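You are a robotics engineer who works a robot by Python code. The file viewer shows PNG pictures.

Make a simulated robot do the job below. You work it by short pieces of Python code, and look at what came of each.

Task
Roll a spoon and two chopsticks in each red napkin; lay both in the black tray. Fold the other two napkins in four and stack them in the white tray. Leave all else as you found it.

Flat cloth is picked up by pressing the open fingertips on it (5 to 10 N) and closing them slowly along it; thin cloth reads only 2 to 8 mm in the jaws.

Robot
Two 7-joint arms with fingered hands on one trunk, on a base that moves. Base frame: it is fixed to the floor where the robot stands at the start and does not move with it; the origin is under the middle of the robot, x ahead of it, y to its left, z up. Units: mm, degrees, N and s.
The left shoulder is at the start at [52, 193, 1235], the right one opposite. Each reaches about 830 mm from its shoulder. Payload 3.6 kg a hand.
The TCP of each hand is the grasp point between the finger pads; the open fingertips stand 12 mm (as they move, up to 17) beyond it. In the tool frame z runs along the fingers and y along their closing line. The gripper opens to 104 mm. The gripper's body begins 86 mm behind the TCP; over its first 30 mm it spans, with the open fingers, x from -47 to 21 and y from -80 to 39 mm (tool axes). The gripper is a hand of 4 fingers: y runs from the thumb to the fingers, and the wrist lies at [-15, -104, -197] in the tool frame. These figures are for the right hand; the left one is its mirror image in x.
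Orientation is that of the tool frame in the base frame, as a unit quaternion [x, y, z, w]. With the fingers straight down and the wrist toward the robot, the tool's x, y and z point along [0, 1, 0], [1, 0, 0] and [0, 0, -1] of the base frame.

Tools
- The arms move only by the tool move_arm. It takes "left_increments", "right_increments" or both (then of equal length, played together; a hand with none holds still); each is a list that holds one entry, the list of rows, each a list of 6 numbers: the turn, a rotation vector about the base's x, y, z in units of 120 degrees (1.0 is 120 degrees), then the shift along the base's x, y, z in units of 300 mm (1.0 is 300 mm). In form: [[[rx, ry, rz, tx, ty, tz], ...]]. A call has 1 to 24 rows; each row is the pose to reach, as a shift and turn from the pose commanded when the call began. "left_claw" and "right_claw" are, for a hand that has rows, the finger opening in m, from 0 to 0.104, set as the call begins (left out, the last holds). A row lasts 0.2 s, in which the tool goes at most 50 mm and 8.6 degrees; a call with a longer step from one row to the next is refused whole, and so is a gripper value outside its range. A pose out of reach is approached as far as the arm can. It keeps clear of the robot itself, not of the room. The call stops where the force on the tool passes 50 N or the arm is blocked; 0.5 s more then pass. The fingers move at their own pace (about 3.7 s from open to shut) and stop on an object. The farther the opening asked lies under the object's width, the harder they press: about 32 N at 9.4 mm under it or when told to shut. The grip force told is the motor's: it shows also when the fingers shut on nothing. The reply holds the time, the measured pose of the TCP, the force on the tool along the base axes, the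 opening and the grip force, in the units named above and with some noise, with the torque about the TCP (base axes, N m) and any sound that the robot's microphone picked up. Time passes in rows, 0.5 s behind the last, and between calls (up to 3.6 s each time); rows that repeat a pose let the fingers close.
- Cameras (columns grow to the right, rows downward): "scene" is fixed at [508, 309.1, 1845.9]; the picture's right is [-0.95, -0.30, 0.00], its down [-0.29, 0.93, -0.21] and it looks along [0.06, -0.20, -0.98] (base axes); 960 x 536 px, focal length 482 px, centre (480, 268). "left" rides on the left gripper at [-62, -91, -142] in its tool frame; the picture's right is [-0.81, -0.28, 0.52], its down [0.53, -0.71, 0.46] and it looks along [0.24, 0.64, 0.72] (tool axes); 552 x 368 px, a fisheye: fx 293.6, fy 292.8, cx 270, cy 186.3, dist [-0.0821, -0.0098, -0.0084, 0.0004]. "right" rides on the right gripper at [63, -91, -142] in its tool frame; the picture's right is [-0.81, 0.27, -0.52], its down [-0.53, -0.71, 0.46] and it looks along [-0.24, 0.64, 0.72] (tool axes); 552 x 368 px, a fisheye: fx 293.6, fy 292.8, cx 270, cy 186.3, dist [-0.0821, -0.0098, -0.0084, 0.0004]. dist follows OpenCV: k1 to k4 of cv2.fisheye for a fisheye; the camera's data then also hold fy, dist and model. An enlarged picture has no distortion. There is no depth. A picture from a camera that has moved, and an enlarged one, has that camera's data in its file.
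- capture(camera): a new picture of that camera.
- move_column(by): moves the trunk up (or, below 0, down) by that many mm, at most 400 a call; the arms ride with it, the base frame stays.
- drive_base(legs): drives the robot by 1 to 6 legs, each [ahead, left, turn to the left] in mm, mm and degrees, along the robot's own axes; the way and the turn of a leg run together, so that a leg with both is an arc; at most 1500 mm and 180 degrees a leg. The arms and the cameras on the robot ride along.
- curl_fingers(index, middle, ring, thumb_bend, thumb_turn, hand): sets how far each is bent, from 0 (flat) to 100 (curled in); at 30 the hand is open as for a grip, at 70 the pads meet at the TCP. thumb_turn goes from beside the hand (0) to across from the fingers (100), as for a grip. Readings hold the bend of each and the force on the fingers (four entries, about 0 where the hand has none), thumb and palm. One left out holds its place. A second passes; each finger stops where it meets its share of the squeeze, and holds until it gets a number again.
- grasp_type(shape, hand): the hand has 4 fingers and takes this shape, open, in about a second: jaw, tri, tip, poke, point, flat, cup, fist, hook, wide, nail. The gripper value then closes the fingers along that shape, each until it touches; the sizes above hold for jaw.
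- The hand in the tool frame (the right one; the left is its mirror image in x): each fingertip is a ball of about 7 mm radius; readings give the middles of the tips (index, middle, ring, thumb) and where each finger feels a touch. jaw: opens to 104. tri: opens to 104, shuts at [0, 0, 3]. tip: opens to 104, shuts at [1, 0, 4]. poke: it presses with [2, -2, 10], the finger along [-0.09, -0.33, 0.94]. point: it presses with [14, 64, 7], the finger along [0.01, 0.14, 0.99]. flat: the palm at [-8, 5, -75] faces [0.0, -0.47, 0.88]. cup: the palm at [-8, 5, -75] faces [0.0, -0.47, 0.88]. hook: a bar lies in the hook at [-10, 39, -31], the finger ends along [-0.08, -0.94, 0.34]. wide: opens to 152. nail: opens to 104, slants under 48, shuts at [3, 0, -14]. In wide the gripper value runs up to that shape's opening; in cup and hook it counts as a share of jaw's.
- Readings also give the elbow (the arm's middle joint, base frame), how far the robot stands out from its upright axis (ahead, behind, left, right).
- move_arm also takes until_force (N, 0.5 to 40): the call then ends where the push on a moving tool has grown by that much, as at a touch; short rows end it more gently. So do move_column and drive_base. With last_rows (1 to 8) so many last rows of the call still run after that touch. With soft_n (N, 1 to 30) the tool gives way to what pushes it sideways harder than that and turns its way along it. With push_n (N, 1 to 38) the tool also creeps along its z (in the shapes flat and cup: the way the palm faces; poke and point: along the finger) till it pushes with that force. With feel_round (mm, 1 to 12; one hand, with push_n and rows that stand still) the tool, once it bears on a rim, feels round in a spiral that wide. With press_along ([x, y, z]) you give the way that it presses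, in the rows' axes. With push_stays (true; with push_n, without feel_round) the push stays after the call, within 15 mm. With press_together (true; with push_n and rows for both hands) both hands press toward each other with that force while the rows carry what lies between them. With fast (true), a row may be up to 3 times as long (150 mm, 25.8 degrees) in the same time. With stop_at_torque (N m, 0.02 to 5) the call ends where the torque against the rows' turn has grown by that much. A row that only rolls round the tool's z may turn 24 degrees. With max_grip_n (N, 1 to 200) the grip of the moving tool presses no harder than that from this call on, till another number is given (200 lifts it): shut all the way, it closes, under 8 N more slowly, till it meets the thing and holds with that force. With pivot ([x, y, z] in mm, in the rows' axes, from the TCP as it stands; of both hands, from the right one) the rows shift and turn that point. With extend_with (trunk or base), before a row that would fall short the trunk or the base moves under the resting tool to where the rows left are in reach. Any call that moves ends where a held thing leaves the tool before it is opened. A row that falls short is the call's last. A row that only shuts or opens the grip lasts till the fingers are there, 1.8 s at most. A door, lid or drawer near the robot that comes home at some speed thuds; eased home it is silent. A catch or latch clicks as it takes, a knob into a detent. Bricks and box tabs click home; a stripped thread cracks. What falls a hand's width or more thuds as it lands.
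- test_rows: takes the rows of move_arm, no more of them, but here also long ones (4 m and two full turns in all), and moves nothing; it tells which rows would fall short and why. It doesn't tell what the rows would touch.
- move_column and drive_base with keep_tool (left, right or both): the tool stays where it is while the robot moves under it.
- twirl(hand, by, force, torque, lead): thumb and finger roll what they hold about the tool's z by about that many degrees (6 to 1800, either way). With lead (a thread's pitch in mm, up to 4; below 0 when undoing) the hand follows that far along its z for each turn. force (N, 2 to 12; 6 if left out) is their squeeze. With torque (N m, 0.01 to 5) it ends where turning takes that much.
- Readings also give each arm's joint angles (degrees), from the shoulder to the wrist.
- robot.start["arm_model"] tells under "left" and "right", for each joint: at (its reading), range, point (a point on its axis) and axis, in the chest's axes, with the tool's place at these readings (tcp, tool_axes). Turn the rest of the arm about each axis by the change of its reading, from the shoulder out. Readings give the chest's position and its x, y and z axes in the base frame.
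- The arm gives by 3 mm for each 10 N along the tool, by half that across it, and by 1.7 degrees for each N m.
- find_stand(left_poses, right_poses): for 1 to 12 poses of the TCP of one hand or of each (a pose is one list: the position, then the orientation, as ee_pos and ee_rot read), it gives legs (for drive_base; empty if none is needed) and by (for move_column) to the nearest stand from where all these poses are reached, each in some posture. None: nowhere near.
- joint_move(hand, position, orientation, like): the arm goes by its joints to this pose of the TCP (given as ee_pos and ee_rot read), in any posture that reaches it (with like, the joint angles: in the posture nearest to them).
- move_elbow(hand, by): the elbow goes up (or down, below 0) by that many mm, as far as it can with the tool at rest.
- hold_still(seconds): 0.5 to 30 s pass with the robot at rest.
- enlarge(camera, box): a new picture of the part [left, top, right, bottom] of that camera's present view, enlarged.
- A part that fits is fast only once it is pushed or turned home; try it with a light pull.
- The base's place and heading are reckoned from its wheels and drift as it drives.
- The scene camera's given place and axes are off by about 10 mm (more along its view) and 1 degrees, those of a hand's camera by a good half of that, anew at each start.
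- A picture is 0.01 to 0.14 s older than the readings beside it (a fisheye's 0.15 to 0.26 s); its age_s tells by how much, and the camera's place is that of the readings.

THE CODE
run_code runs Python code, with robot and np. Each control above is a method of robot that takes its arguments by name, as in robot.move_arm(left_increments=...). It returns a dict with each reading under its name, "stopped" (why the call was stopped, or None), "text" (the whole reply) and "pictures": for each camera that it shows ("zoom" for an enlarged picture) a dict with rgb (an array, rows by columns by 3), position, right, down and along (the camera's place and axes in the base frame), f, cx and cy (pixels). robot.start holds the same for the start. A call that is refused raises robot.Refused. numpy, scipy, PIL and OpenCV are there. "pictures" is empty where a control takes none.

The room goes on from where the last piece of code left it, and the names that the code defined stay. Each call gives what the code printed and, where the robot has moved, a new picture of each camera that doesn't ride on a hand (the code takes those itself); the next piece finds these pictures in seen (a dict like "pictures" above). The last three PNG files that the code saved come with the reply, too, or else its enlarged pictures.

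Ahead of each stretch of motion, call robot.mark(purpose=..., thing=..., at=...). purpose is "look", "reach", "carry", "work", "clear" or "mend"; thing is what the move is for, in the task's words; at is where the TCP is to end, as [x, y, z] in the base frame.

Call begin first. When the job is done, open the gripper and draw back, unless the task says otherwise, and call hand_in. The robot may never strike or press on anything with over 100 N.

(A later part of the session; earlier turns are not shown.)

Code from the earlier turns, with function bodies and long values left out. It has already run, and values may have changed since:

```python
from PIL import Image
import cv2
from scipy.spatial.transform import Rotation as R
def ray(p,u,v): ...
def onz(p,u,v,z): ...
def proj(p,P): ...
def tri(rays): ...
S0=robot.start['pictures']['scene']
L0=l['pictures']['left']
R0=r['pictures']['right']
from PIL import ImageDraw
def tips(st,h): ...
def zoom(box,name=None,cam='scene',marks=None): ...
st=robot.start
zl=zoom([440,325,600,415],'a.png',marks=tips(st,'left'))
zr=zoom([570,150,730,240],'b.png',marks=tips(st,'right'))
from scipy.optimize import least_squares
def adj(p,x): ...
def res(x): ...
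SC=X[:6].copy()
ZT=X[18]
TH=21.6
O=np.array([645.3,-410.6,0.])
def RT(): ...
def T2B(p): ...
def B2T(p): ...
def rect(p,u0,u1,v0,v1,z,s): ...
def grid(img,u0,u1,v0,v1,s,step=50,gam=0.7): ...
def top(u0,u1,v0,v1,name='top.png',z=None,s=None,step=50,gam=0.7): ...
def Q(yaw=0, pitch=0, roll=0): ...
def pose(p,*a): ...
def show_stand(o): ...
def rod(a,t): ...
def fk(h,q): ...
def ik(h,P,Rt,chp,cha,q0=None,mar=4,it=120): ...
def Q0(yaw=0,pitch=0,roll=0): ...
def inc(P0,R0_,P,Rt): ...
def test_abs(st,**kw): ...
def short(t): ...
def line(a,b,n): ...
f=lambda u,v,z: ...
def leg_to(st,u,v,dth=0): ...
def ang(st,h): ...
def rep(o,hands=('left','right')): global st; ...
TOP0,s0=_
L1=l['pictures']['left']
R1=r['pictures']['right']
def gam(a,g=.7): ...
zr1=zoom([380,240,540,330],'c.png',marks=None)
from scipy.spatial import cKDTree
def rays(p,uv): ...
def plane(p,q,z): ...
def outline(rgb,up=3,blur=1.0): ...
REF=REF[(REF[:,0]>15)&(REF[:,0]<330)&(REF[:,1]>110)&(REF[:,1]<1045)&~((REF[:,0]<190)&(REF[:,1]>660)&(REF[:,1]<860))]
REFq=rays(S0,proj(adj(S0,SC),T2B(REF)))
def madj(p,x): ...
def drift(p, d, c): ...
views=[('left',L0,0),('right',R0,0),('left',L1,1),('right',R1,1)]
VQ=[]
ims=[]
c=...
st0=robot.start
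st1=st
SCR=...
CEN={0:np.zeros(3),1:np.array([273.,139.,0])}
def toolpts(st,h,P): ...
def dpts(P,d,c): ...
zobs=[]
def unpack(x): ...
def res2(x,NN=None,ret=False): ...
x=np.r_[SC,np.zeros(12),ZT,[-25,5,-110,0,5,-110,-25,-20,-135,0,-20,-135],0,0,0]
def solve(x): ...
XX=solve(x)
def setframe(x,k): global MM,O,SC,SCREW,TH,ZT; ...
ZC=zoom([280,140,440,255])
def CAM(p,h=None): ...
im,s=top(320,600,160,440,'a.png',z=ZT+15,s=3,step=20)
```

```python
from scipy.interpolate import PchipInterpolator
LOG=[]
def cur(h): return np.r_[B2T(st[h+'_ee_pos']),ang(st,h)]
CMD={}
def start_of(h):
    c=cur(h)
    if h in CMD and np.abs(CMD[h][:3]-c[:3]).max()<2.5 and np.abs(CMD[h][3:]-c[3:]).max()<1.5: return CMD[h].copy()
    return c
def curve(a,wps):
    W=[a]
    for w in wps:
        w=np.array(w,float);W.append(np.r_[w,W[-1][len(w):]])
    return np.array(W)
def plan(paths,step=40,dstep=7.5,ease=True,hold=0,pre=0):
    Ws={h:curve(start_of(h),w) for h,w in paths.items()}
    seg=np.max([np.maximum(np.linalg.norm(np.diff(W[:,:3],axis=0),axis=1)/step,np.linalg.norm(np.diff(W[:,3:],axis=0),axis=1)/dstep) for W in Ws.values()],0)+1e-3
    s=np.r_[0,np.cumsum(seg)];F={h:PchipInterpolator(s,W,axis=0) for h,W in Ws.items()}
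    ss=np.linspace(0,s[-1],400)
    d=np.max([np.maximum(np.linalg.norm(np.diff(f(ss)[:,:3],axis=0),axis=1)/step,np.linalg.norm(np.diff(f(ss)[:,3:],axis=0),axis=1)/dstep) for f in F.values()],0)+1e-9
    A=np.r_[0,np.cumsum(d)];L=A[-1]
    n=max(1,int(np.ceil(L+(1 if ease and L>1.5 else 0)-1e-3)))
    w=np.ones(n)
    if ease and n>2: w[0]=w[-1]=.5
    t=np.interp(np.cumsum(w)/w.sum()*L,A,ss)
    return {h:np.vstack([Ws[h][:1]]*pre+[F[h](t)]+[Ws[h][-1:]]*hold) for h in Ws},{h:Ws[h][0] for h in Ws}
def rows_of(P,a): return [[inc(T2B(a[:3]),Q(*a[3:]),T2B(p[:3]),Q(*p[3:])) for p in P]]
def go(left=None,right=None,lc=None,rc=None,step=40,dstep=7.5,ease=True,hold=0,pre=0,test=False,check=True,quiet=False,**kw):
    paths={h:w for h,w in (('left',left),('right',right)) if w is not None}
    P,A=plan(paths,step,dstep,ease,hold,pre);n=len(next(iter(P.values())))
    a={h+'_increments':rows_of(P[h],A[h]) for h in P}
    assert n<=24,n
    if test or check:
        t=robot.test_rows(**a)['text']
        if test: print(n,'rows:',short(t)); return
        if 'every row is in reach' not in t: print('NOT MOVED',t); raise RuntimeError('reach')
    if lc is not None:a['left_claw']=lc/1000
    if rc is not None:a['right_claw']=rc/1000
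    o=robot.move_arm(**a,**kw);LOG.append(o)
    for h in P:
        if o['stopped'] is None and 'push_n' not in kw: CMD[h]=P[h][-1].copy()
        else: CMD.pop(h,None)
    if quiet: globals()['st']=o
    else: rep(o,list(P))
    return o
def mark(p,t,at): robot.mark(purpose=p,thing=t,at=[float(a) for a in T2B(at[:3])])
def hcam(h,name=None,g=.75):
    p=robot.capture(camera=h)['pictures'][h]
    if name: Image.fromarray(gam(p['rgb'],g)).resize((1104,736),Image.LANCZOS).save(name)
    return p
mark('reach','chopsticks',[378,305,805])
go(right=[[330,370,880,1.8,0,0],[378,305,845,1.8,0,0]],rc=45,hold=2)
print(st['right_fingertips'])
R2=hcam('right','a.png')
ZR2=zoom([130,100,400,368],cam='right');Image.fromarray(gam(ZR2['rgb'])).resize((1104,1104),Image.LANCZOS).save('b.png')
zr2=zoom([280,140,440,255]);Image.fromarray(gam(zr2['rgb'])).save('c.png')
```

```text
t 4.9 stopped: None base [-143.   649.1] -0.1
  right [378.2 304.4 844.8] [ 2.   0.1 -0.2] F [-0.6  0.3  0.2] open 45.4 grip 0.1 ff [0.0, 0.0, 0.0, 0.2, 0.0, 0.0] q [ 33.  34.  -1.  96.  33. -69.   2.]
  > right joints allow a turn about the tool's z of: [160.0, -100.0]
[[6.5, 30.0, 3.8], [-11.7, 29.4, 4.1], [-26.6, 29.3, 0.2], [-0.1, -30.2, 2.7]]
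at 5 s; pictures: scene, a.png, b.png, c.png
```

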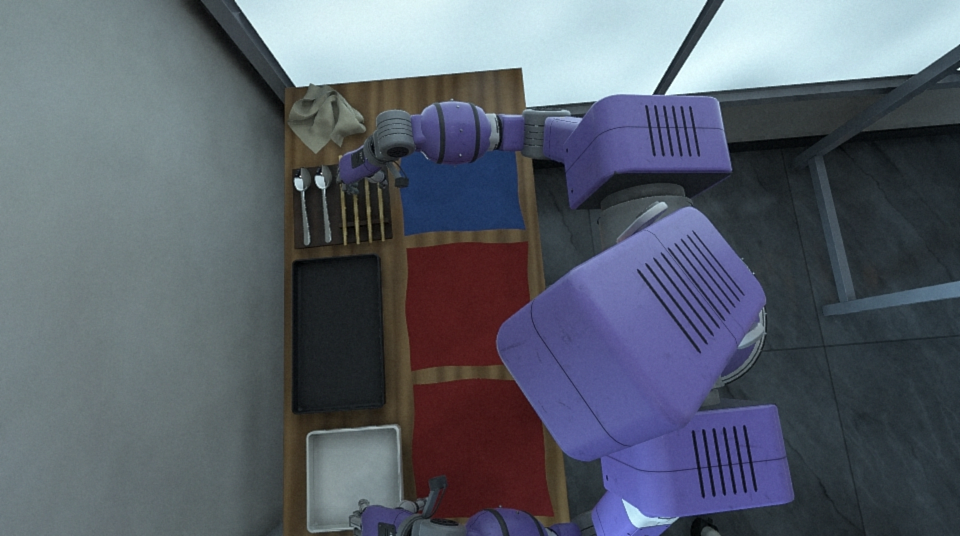

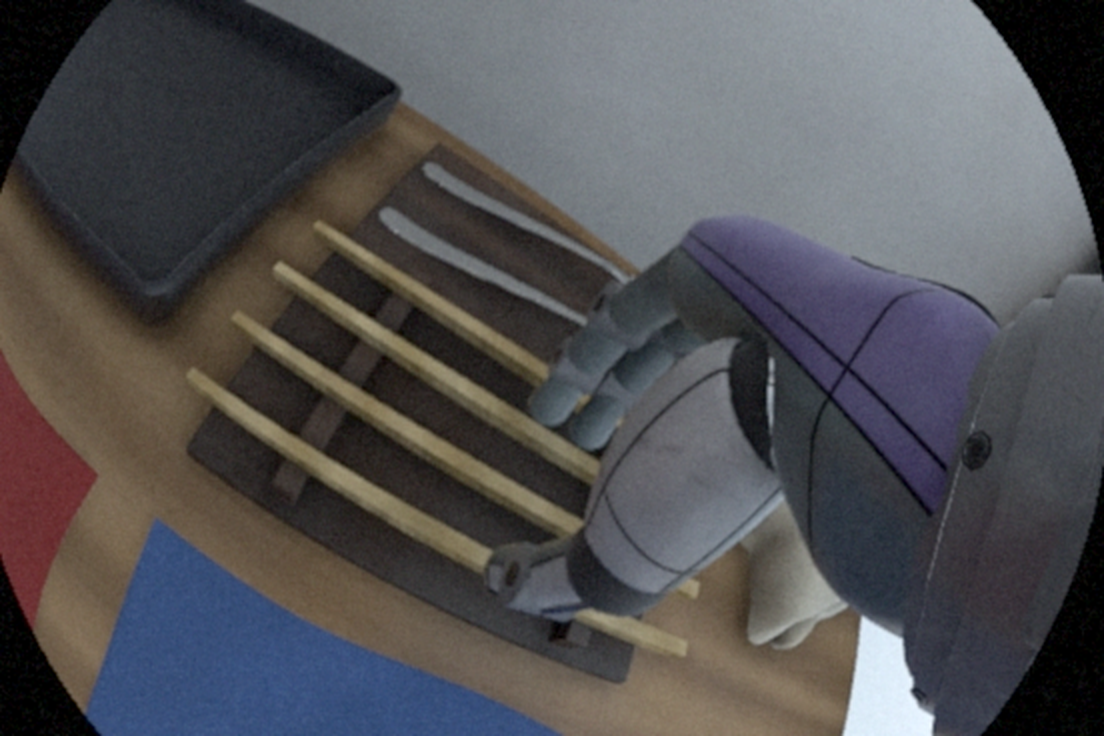

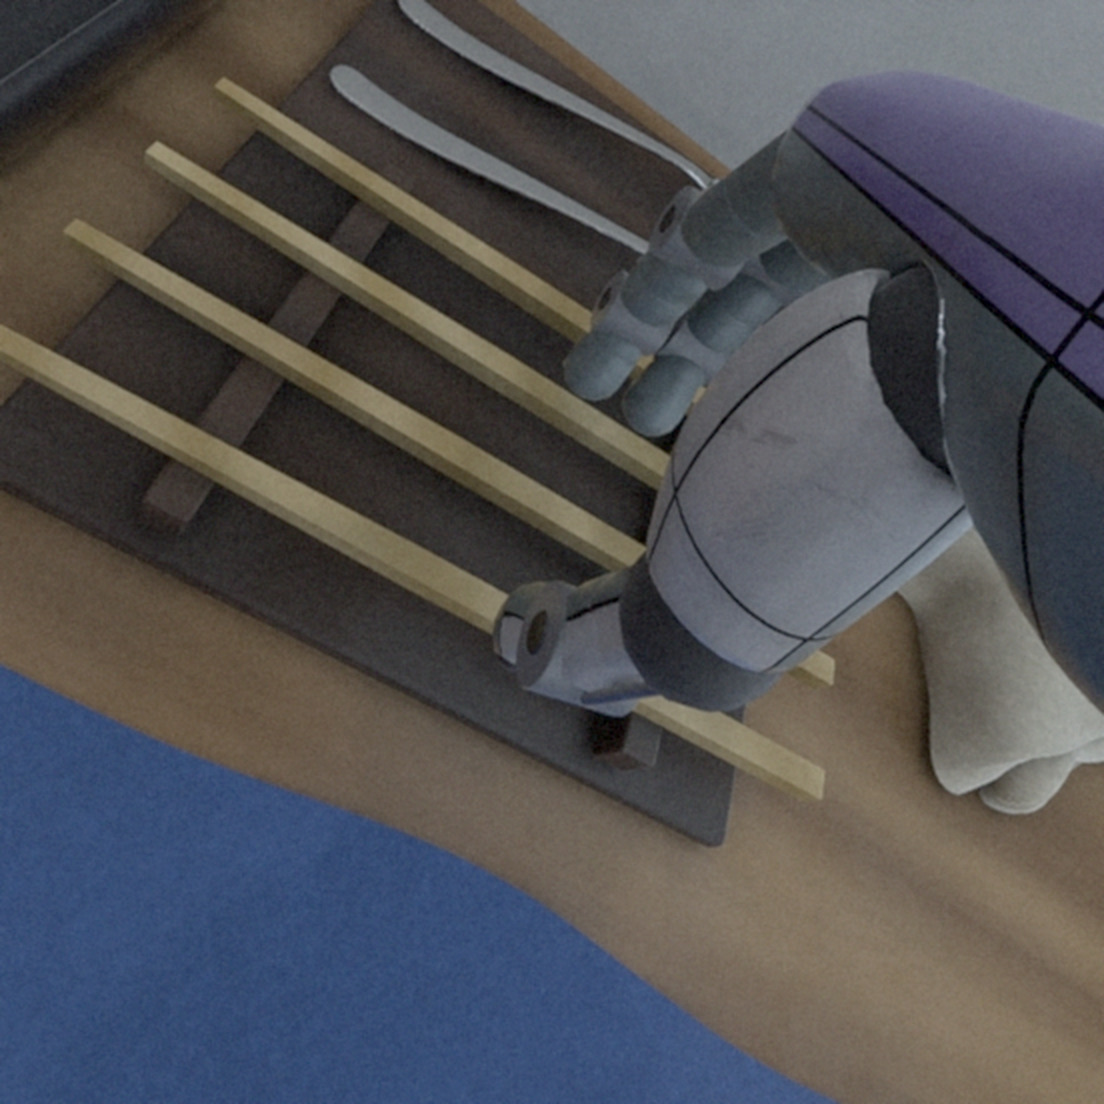

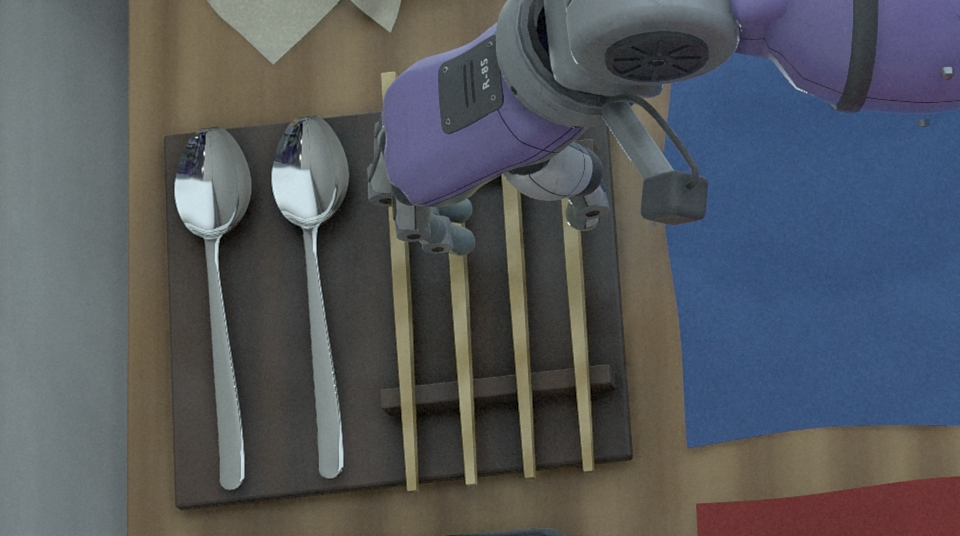

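```python
def addview(h,p,k,tol=8):
    c=outline(p['rgb']);c=c[np.hypot(c[:,0]-270,c[:,1]-186)<265]
    P=plane(CAM(p,h),rays(p,c),ZT);sc,M,z,scr,D=unpack(XX)
    dd,_i=cKDTree(plane(adj(S0,SC),REFq,ZT)[:,:2]).query(P[:,:2]);c=c[dd<tol][::12]
    views.append((h,p,k));VQ.append(rays(p,c));print(len(c))
addview('right',R2,1)
SCR.append(('right',zr2,st,1,[(445.5,68.5),(448,121.5),(491,42),(493,97.5)]))
XX=solve(XX);setframe(XX,1)
sh=ZR2['rgb'].shape;print(sh);k=sh[0]/1104
Zs=CAM(ZC);Zh=CAM(ZR2,'right')
def T3(a,b): 
    X,e=tri([ray(Zs,*a),ray(Zh,(b[0]+.5)*k-.5,(b[1]+.5)*k-.5)]);return B2T(X),e
for nm,a,b in [('c2 tip',(529,477),(70,228)),('c3 tip',(471,484),(151,151)),('c4 tip',(412,490),(220,85)),('c1 thick top',(558,53),(823,775)),('c2 thick top',(501,59),(833,665)),
               ('board near right',(604,88),(721,843)),('rest near top',(610,372),(163,513)),('spoon1 end',(331,478),(334,70))]:
    print(nm,T3(a,b))
```

```text
108
[-0.3 -4.3 20.3  1.  -1.2 -0.4] +- [4.2 1.8 1.6 0.1 0.2 0.1]
{'left': array([-0.7,  2.2, -3.9, -0.1,  0.5,  0.4]), 'right': array([-0.5,  1.9, -0.1,  0.1,  0. ,  0.1])} +- {'left': array([0.8, 0.8, 1.3, 0.1, 0.1, 0.1]), 'right': array([0.7, 0.7, 1.3, 0.1, 0.1, 0.1])}
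778.7403832952057 +- 1.330731618185867
[[ -25.5    1.3 -114.2]
 [  -1.1    1.4 -114.3]
 [ -25.6  -23.3 -132.9]
 [  -1.   -23.3 -133.1]] +- [[0.9 1.3 2.6]
 [0.8 1.3 2.6]
 [0.9 1.3 2.6]
 [0.8 1.3 2.5]]
{0: array([0., 0., 0.]), 1: array([3.2, 0.5, 0.2])} +- {0: array([0., 0., 0.]), 1: array([0.5, 0.8, 0.1])}
rms 0.20463176580353892 [ 0.1 -0.1 -0.  -0.2  0.2  0.1 -0.  -0.1 -0.1 -0.2 -0.2 -0.3 -0.1 -0.3 -0.2 -0.3  0.2 -0.1  0.2  0.1  0.2 -0.1  0.2  0.1 -0.1  0.2  0.1 -0.  -0.4  0.6  0.2
 -0.1 -0.  -0.4  0.9  0.3 -0.4  0.2  0.2  0.7  0.1 -0.1 -0.2 -0.8]
[ 642.  -416.1    0. ] 21.222097601682893 1058.5851218204336 [595.5  -1.9 778.7] [596.8 966.6 778.7]
(552, 552, 3)
c2 tip (array([388.7, 425. , 802.5]), [0.2, 0.2])
c3 tip (array([417.7, 425.8, 802.2]), [0.5, 0.5])
c4 tip (array([446.7, 426.5, 802.9]), [0.6, 0.6])
c1 thick top (array([364.7, 208.1, 812.5]), [0.7, 0.7])
c2 thick top (array([393.5, 208.3, 811.8]), [0.4, 0.4])
board near right (array([345.8, 219.1, 791.6]), [0.2, 0.2])
rest near top (array([347.3, 373.6, 799. ]), [0.1, 0.1])
spoon1 end (array([491.7, 412.4, 788.1]), [0.9, 0.9])
at 5 s; pictures: none, as the robot has not moved
```

```python
ends=[((559,55),(588,470)),((502,61),(529,477)),((445,67),(471,484)),((389,73),(412,490))]
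CH=[]
im=Image.fromarray(gam(ZR2['rgb'])).resize((1104,1104),Image.LANCZOS);d=ImageDraw.Draw(im)
for a,b in ends:
    A=B2T(onz(Zs,*a,805));B=B2T(onz(Zs,*b,802.5));CH.append((A,B));print(A,B,np.degrees(np.arctan2(A[0]-B[0],B[1]-A[1])))
    for zz,col in ((802.5,(255,0,0)),):
        q=(proj(Zh,T2B([[A[0],A[1],zz],[B[0],B[1],zz]]))+.5)/k;d.line(list(q.ravel()),fill=col)
for zz,col in ((783,(0,255,0)),(787,(0,255,255))):
    P=[onz(Zs,*q,zz) for q in ((603,88),(630,458),(177,506))]
    d.line(list(((proj(Zh,P)+.5)/k).ravel()),fill=col)
im.save('a.png')
# spoon handle: height along it, from the middle line in both pictures
def hline(sp,hp):
    out=[]
    for b in hp:
        best=None
        for t in np.linspace(0,len(sp)-1,300):
            a=[np.interp(t,range(len(sp)),np.array(sp)[:,i]) for i in (0,1)]
            X,e=tri([ray(Zs,*a),ray(Zh,(b[0]+.5)*k-.5,(b[1]+.5)*k-.5)]);e=np.linalg.norm(np.cross(X-ray(Zs,*a)[0],ray(Zs,*a)[1]))
            if best is None or e<best[0]:best=(e,B2T(X))
        out.append(best[1])
    return np.array(out)
print(hline([(311,235),(314,290),(320,350),(327,410),(331,470)],[(350,83),(420,128),(500,170),(570,207),(635,242)]))
print(hline([(212,245),(215,300),(221,360),(228,420),(232,480)],[(420,15),(480,53),(560,96),(630,135),(680,162)]))
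```

```text
[365.2 205.3 805. ] [359.3 424.  802.5] 1.5492893140975785
[394.5 205.9 805. ] [388.5 425.1 802.5] 1.5574144075635112
[423.7 206.6 805. ] [417.2 426.2 802.5] 1.6948155569290784
[452.4 207.3 805. ] [446.4 426.8 802.5] 1.5787259083647325
[[490.9 405.6 789.1]
 [491.7 380.5 790.4]
 [493.  352.7 794.8]
 [493.7 327.5 799.2]
 [493.5 303.8 803.8]]
[[541.3 404.1 787.6]
 [541.9 380.  789.7]
 [543.5 348.5 794.8]
 [544.4 319.7 799.4]
 [543.7 299.4 803.9]]
at 5 s; pictures: a.png
```

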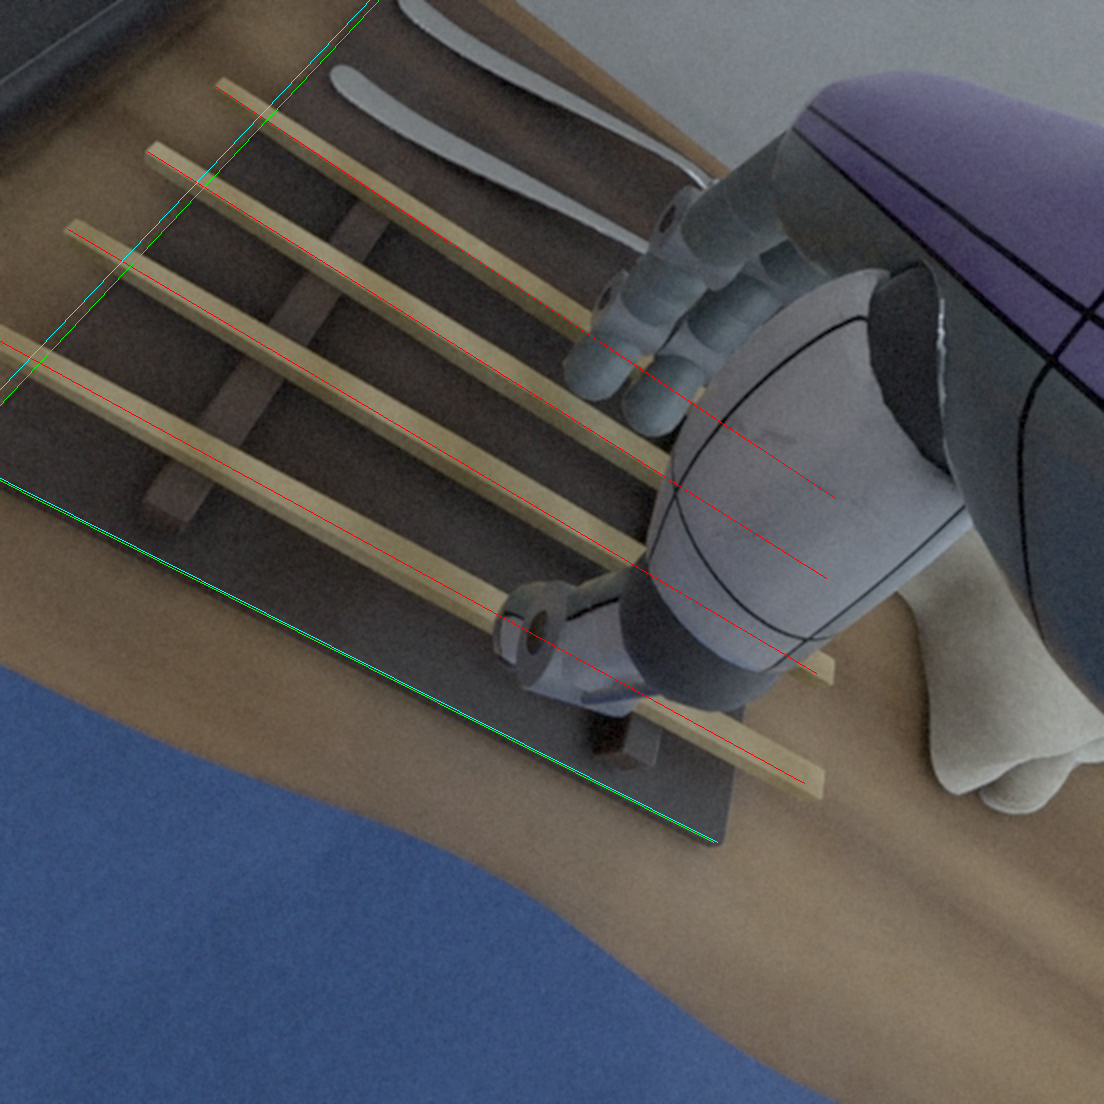

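```python
CMD.clear()
go(right=[[376.2,307,804.3,1.6,0,0]],step=12,until_force=4)
if st['stopped'] is None:
    go(right=[[376.4,307,804.3,1.6,0,0]],rc=0,hold=5,max_grip_n=8)
    print(st['text'])
p=hcam('right');Z=zoom([130,100,400,368],cam='right');Image.fromarray(gam(Z['rgb'])).resize((900,900),Image.LANCZOS).save('b.png')
Z=zoom([280,140,440,255]);Image.fromarray(gam(Z['rgb'])).save('c.png')
```

```text
t 7.0 stopped: None base [-142.5  651.5] -0.0
  right [375.4 307.5 804.5] [1.5 0.  0.3] F [-0.  -0.1  0.1] open 45.4 grip 0.1 ff [0.0, 0.1, 0.0, 0.1, 0.0, 0.0] q [ 31.  32.  -2.  91.  32. -62.   1.]
  > right joints allow a turn about the tool's z of: [150.0, -90.0]
t 10.4 stopped: None base [-142.5  651.5] -0.0
  right [376.3 307.6 804.7] [1.5 0.  0.3] F [-0.3  0.2 -0.3] open 0.0 grip 7.8 ff [1.4, 0.0, 0.1, 0.0, 0.0, 0.1] q [ 31.  32.  -2.  91.  32. -62.   1.]
  > right joints allow a turn about the tool's z of: [150.0, -90.0]
t: 10.4
left_ee_pos: [603.0, 593.4, 928.0]
left_ee_rot: [0.564, 0.826, 0.0, 0.0]
left_force: [0.0, -0.1, -0.1]
left_mean force: [0.07, -0.05, 0.01]
left_moment: [0.02, 0.0, 0.01]
left_opening: 103.7
left_grip_force: 0.0
left_shape: jaw
left_bend: [30.0, 30.0, 30.0, 30.0, 97.0]
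left_finger forces: [0.0, 0.0, 0.0, 0.0, 0.0, 0.1]
left_fingertips: [[-6.1, 57.9, 2.4], [10.7, 59.0, 3.9], [28.1, 59.9, 0.5], [0.4, -59.5, 2.5]]
left_joint angles: [29.7, 35.8, 2.4, 118.8, 32.2, -86.6, 14.6]
left_elbow: [247.0, 532.0, 990.0]
right_ee_pos: [881.4, 6.8, 804.7]
right_ee_rot: [0.554, 0.832, 0.001, -0.002]
right_force: [-0.4, 0.1, -0.3]
right_mean force: [-0.29, -0.08, -0.25]
right_moment: [-0.01, -0.07, -0.02]
right_opening: 0.0
right_grip_force: 7.8
right_shape: jaw
right_bend: [70.0, 72.0, 71.0, 69.0, 100.0]
right_finger forces: [1.4, 0.0, 0.1, 0.0, 0.0, 0.1]
right_fingertips: [[5.7, 2.4, 4.3], [-11.1, 1.0, 3.1], [-27.5, 3.4, -1.6], [-0.2, -7.3, 2.3]]
right_touch: [[6.3, 1.5, -10.8], -, -, -]
right_joint angles: [31.0, 32.0, -1.7, 91.0, 32.1, -62.5, 0.7]
right_elbow: [520.0, -148.0, 979.0]
right joints allow a turn about the tool's z of: [150.0, -90.0]
trunk travel left (down, up): [-463.0, 73.0]
robot x, y, heading: [273.3, 139.6, 21.2]
stands out: [560.0, 260.0, 450.0, 430.0]
chest position: [305.8, 151.6, 1242.8]
chest axes: [[0.8671, 0.3379, -0.3661], [-0.3631, 0.9318, 0.0], [0.3411, 0.1329, 0.9306]]
at 10 s; pictures: scene, b.png, c.png
```

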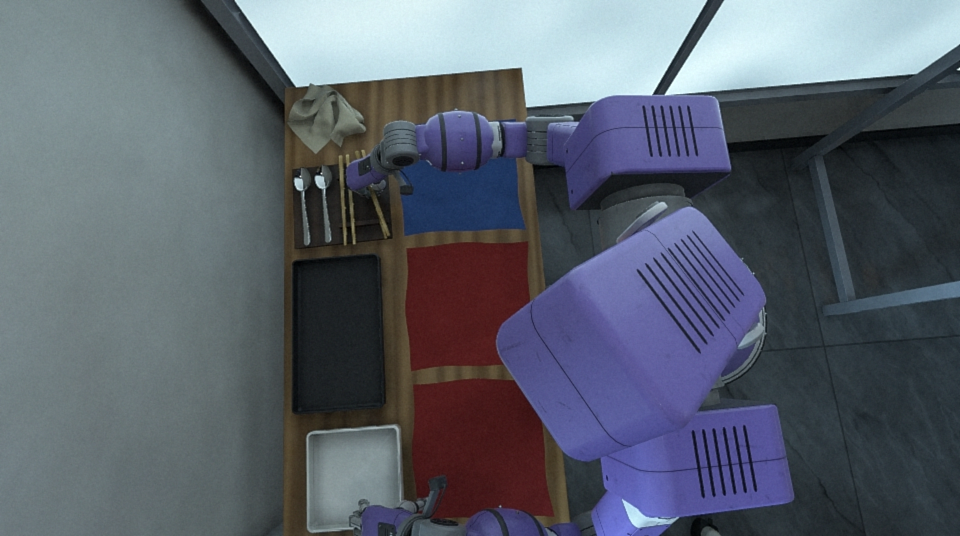

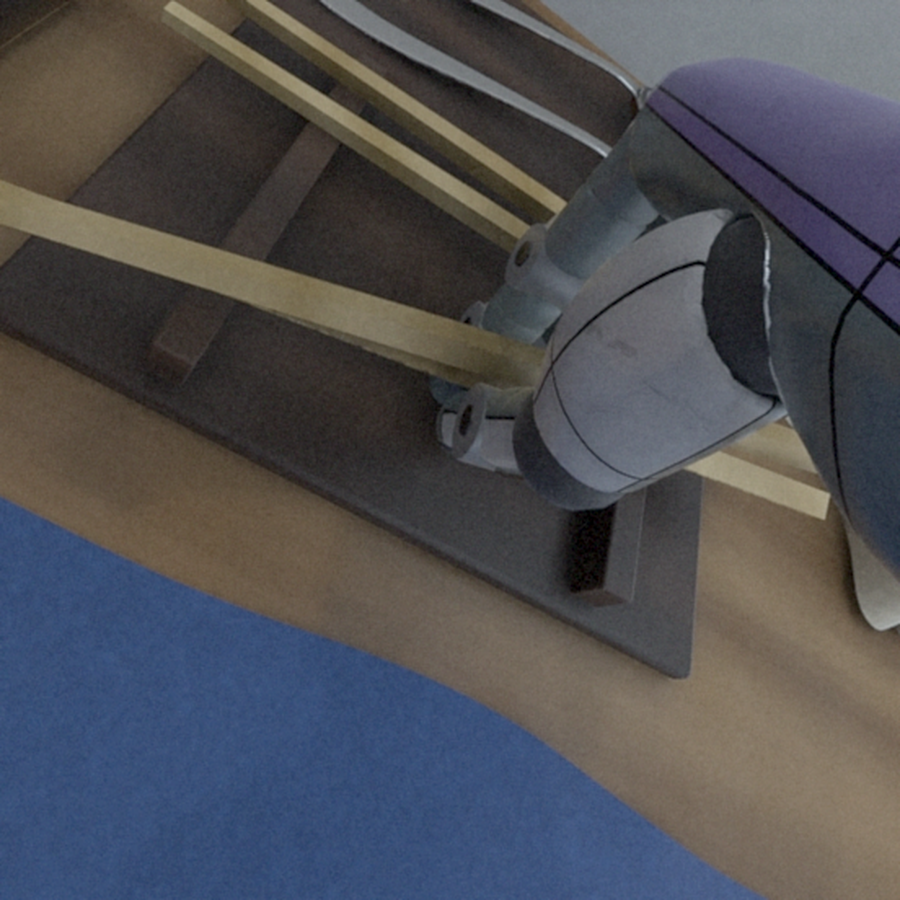

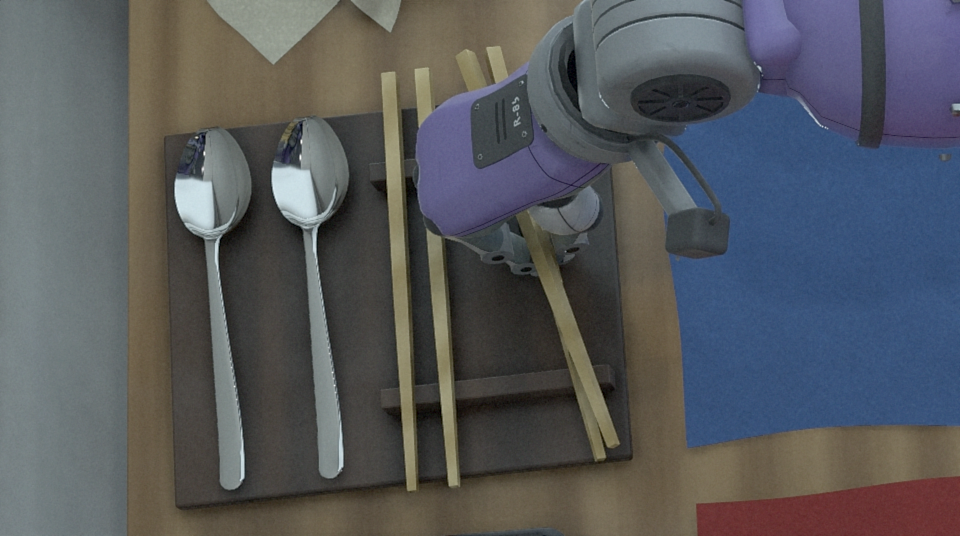

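```python
p=hcam('right','a.png')
Zh=zoom([60,120,260,320],cam='right');Image.fromarray(gam(Zh['rgb'])).resize((1104,1104),Image.LANCZOS).save('b.png')
Z=zoom([340,145,420,250]);Image.fromarray(gam(Z['rgb'])).save('c.png')
```

```text
at 10 s; pictures: a.png, b.png, c.png
```

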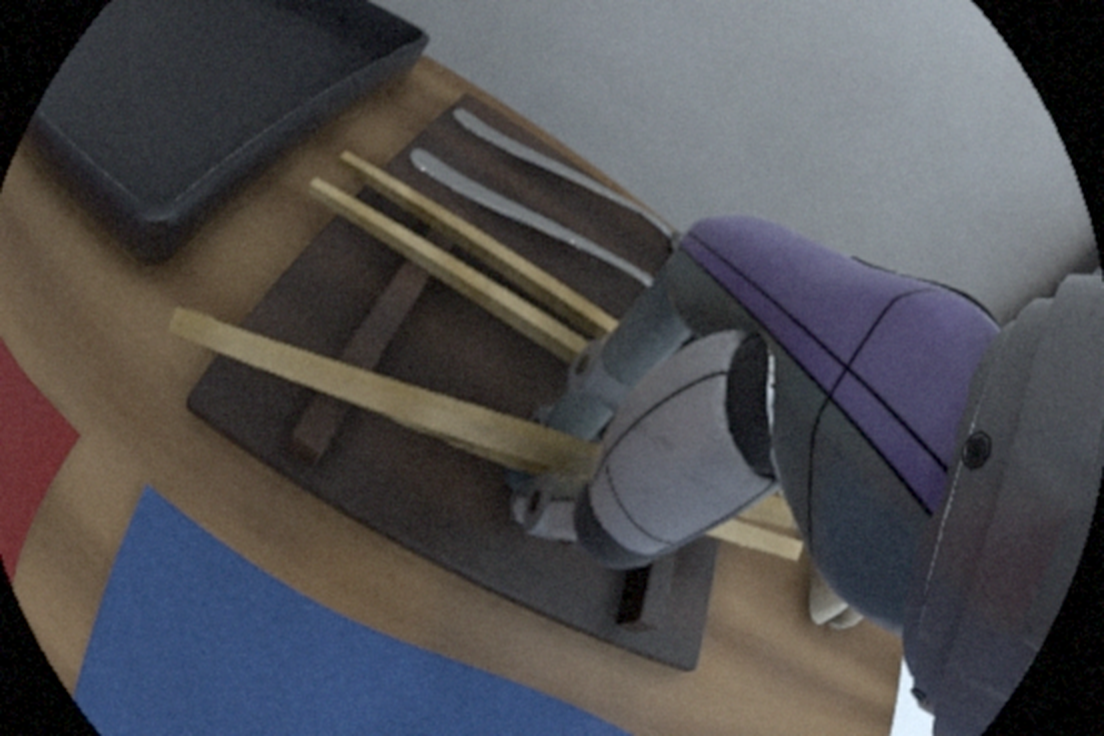

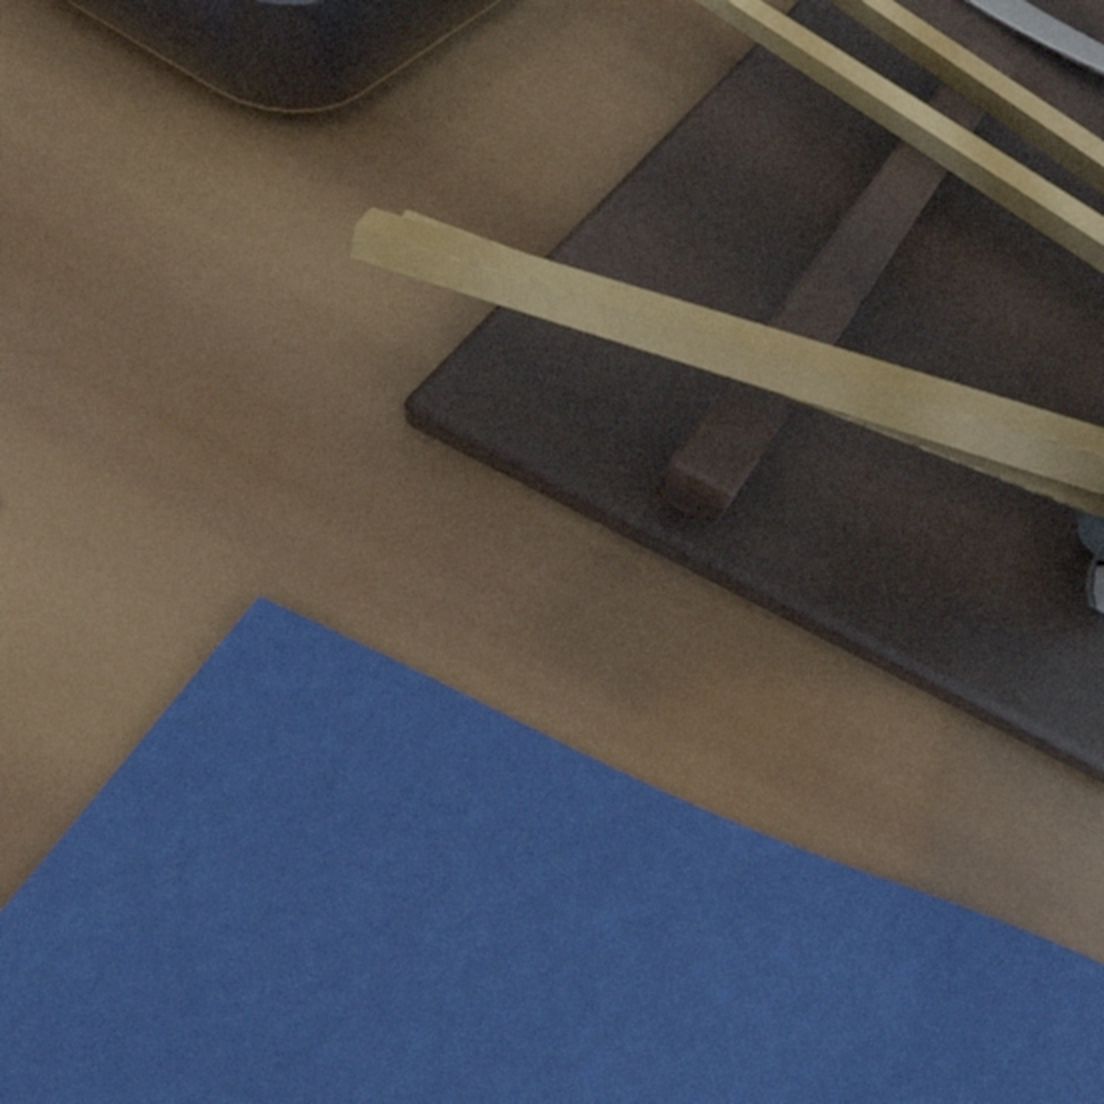

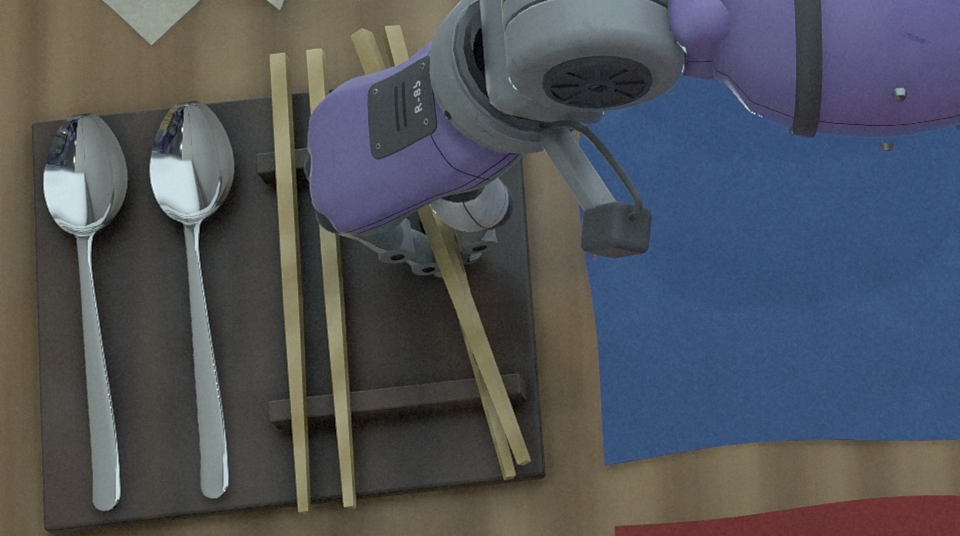

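```python
Zs2=CAM(Z);Zh2=CAM(Zh,'right');pc=CAM(p,'right')
def t3(c1,a,c2,b):
    X,e=tri([ray(c1,*a),ray(c2,*b)]);return B2T(X),e
print(t3(Zs2,(524,463),Zh2,(181,117)),t3(Zs2,(508,478),Zh2,(202,113)))
print(t3(Zs2,(392,27),pc,(400,273)))
for zz in (805,815,825): print(zz,B2T(onz(Zs2,361,35,zz)),B2T(onz(Zs2,393,28,zz)))
mark('carry','chopsticks',[185,578,790])
go(right=[[372,312,835,1.6,0,0]],step=10,dstep=3)
p=hcam('right','a.png')
Z=zoom([340,145,420,250]);Image.fromarray(gam(Z['rgb'])).save('c.png')
```

```text
(array([342.4, 418.7, 822.4]), [0.0, 0.0]) (array([352.2, 421.4, 810. ]), [0.1, 0.1])
(array([393.6, 208.3, 825.6]), [0.2, 0.2])
805 [413.5 201.1 805. ] [398.5 198.9 805. ]
815 [410.9 205.9 815. ] [396.  203.8 815. ]
825 [408.2 210.8 825. ] [393.5 208.7 825. ]
t 11.8 stopped: None base [-142.5  651.5] -0.0
  right [371.4 312.7 835.8] [1.5 0.  0.3] F [ 0.  -0.2 -0.3] open 0.0 grip 7.8 ff [1.3, 0.0, 0.1, 0.1, 0.0, 0.1] q [ 31.  33.  -1.  97.  32. -68.   3.]
  > right joints allow a turn about the tool's z of: [160.0, -110.0]
at 12 s; pictures: scene, a.png, c.png
```

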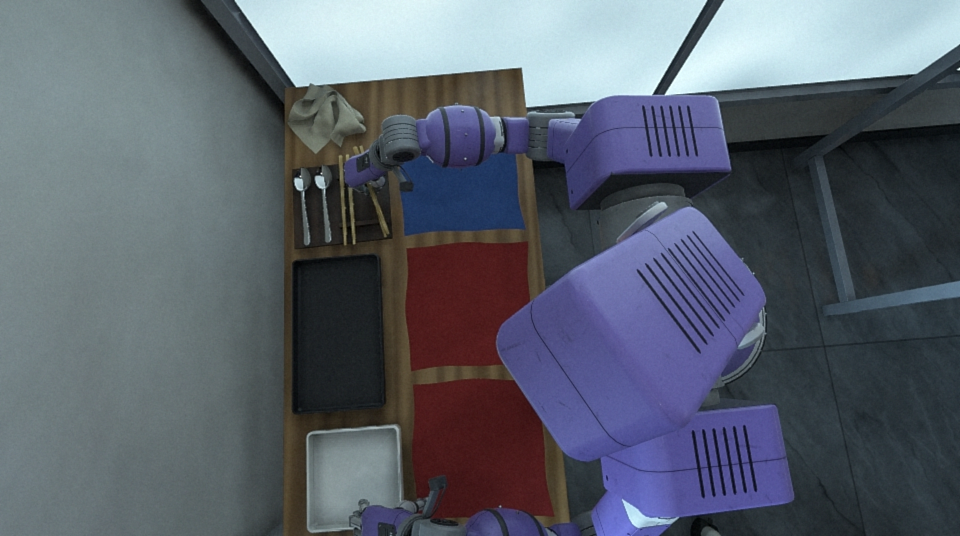

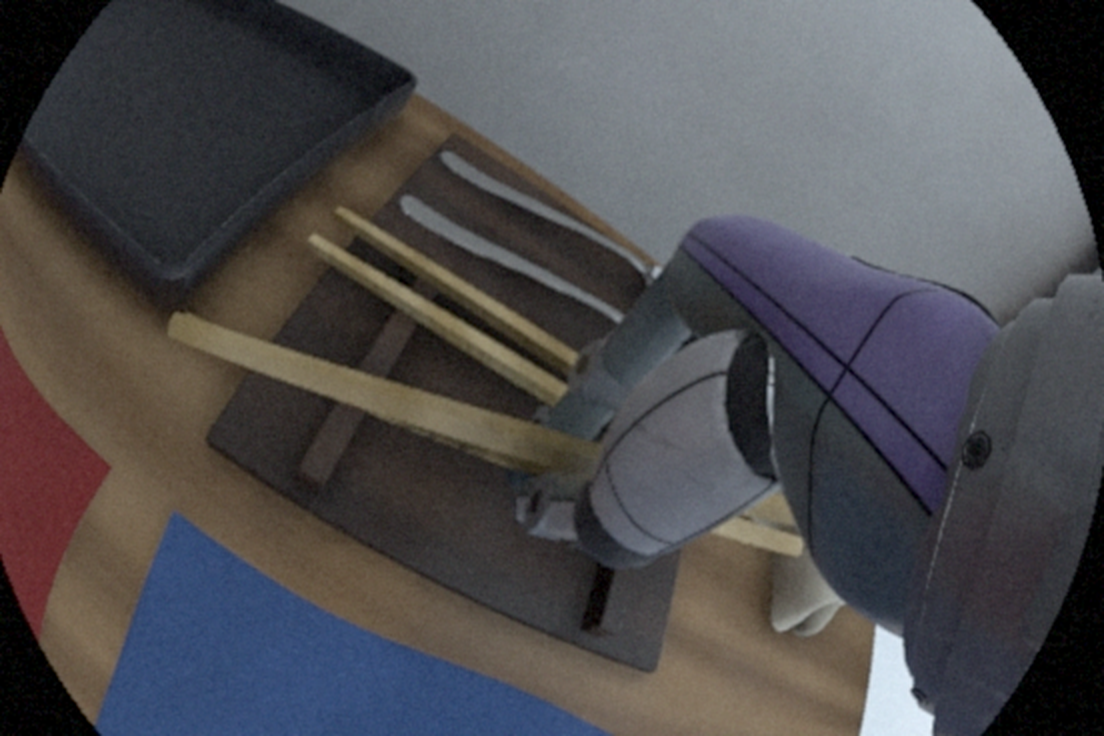

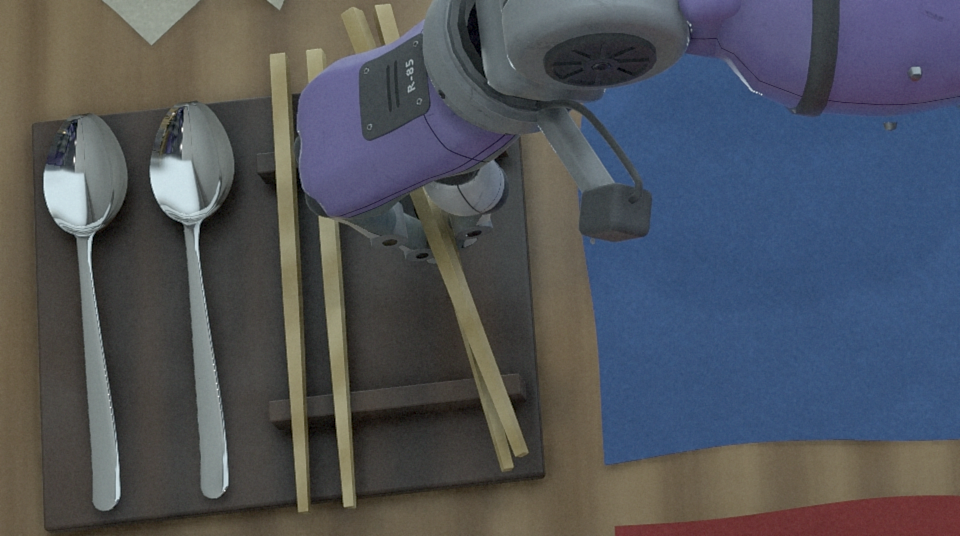

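```python
ref=B2T(plane(adj(S0,SC),REFq,ZT))
for a,b in ((120,425),(430,735),(738,1060)):
    m=ref[(ref[:,1]>a)&(ref[:,1]<b)];print(m.min(0),m.max(0))
go(right=[[290,400,838,-2,0,0],[200,555,825,-9,0,0],[186,574,800,-9.5,0,0]],step=20,dstep=2)
p=hcam('right','a.png')
im,s=top(20,340,420,740,'b.png',z=805,s=2.5,step=20)
```

```text
[ 27.5 125.6 778.7] [320.5 417.9 778.7]
[ 27.5 436.2 778.7] [320.7 720.4 778.7]
[ 30.3 746.7 778.7] [ 321.  1039.1  778.7]
t 15.9 stopped: None base [-142.5  651.5] -0.0
  right [185.6 574.7 800. ] [-9.5 -0.   0.2] F [-0.1 -0.2  0. ] open 0.0 grip 7.4 ff [1.4, 0.1, 0.1, 0.0, 0.0, 0.1] q [  6.  12. -35. 128. -24. -82.  44.]
  > right joints allow a turn about the tool's z of: [10.0, -310.0]
at 16 s; pictures: scene, a.png, b.png
```

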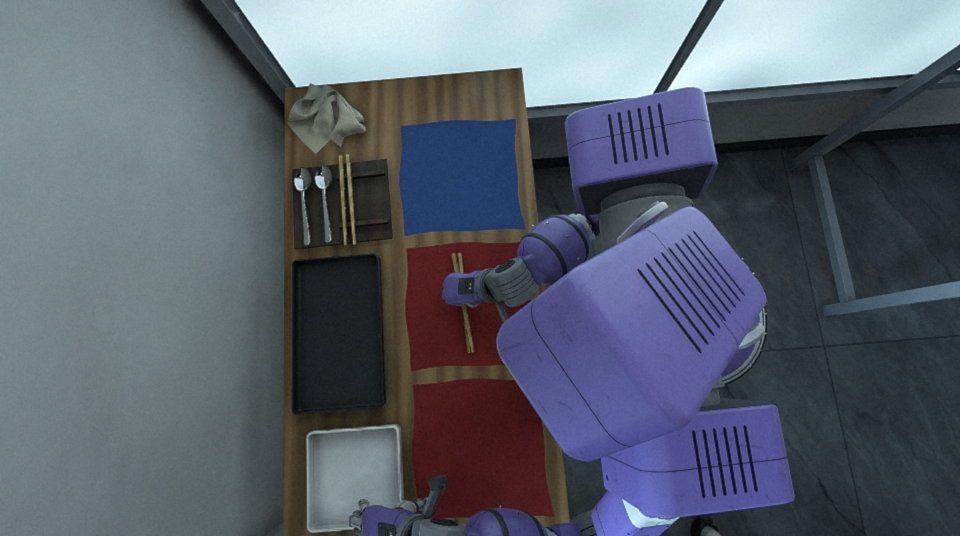

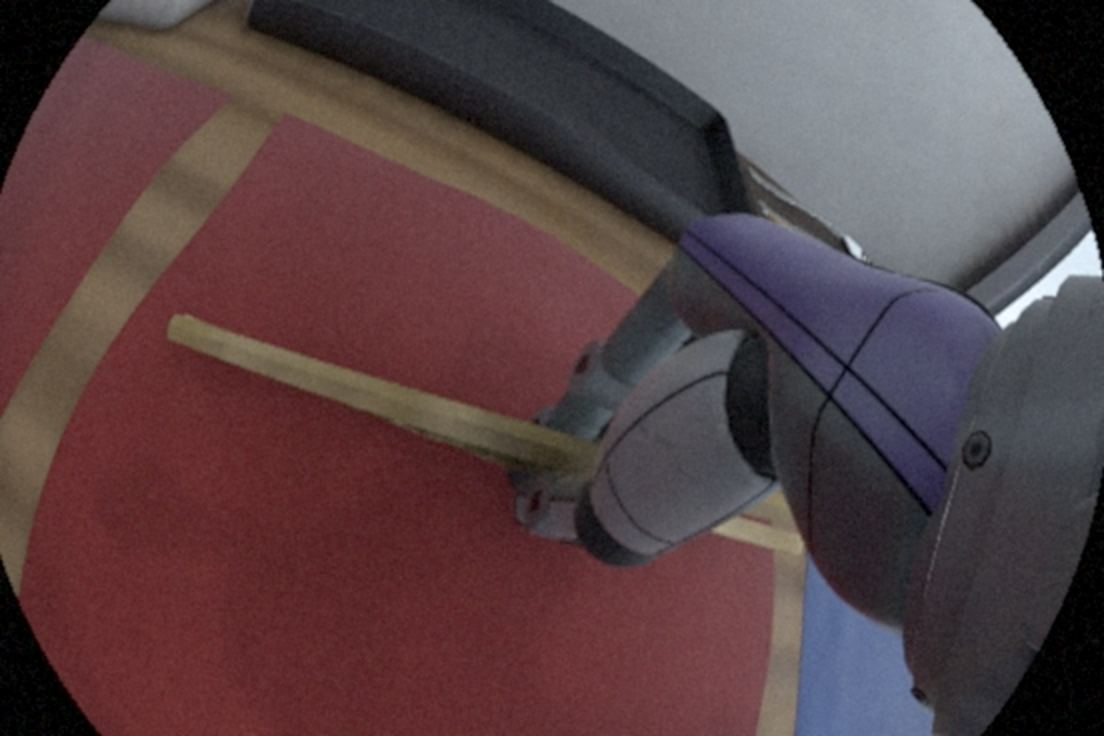

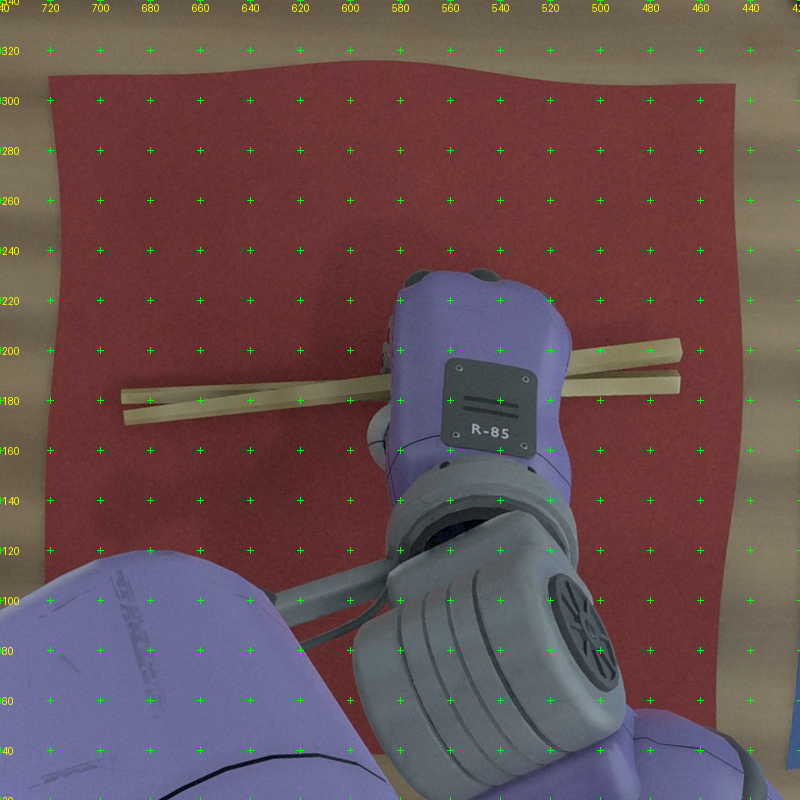

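```python
go(right=[[186,573,792.5,-10,0,0]],step=5,until_force=3)
mark('clear','chopsticks',[186,573,820])
c=cur('right')
go(right=[c],rc=26,hold=4)
p=hcam('right','a.png')
im,s=top(20,340,420,740,'b.png',z=783,s=2.5,step=20)
```

```text
t 16.8 stopped: None base [-142.5  651.5] -0.0
  right [185.6 573.5 792.8] [-9.9 -0.1  0.2] F [-0.5 -0.1  0.1] open 0.0 grip 7.9 ff [1.4, 0.0, 0.1, 0.2, 0.0, 0.0] q [  6.  12. -34. 127. -25. -81.  45.]
  > right joints allow a turn about the tool's z of: [10.0, -310.0]
t 18.2 stopped: None base [-142.5  651.5] -0.0
  right [185.4 573.7 792.9] [-9.9 -0.1  0.2] F [-0.6 -0.3  0.1] open 26.3 grip 0.0 ff [0.1, 0.1, 0.1, 0.1, 0.0, 0.0] q [  6.  12. -34. 127. -25. -81.  45.]
  > right joints allow a turn about the tool's z of: [10.0, -310.0]
at 18 s; pictures: scene, a.png, b.png
```

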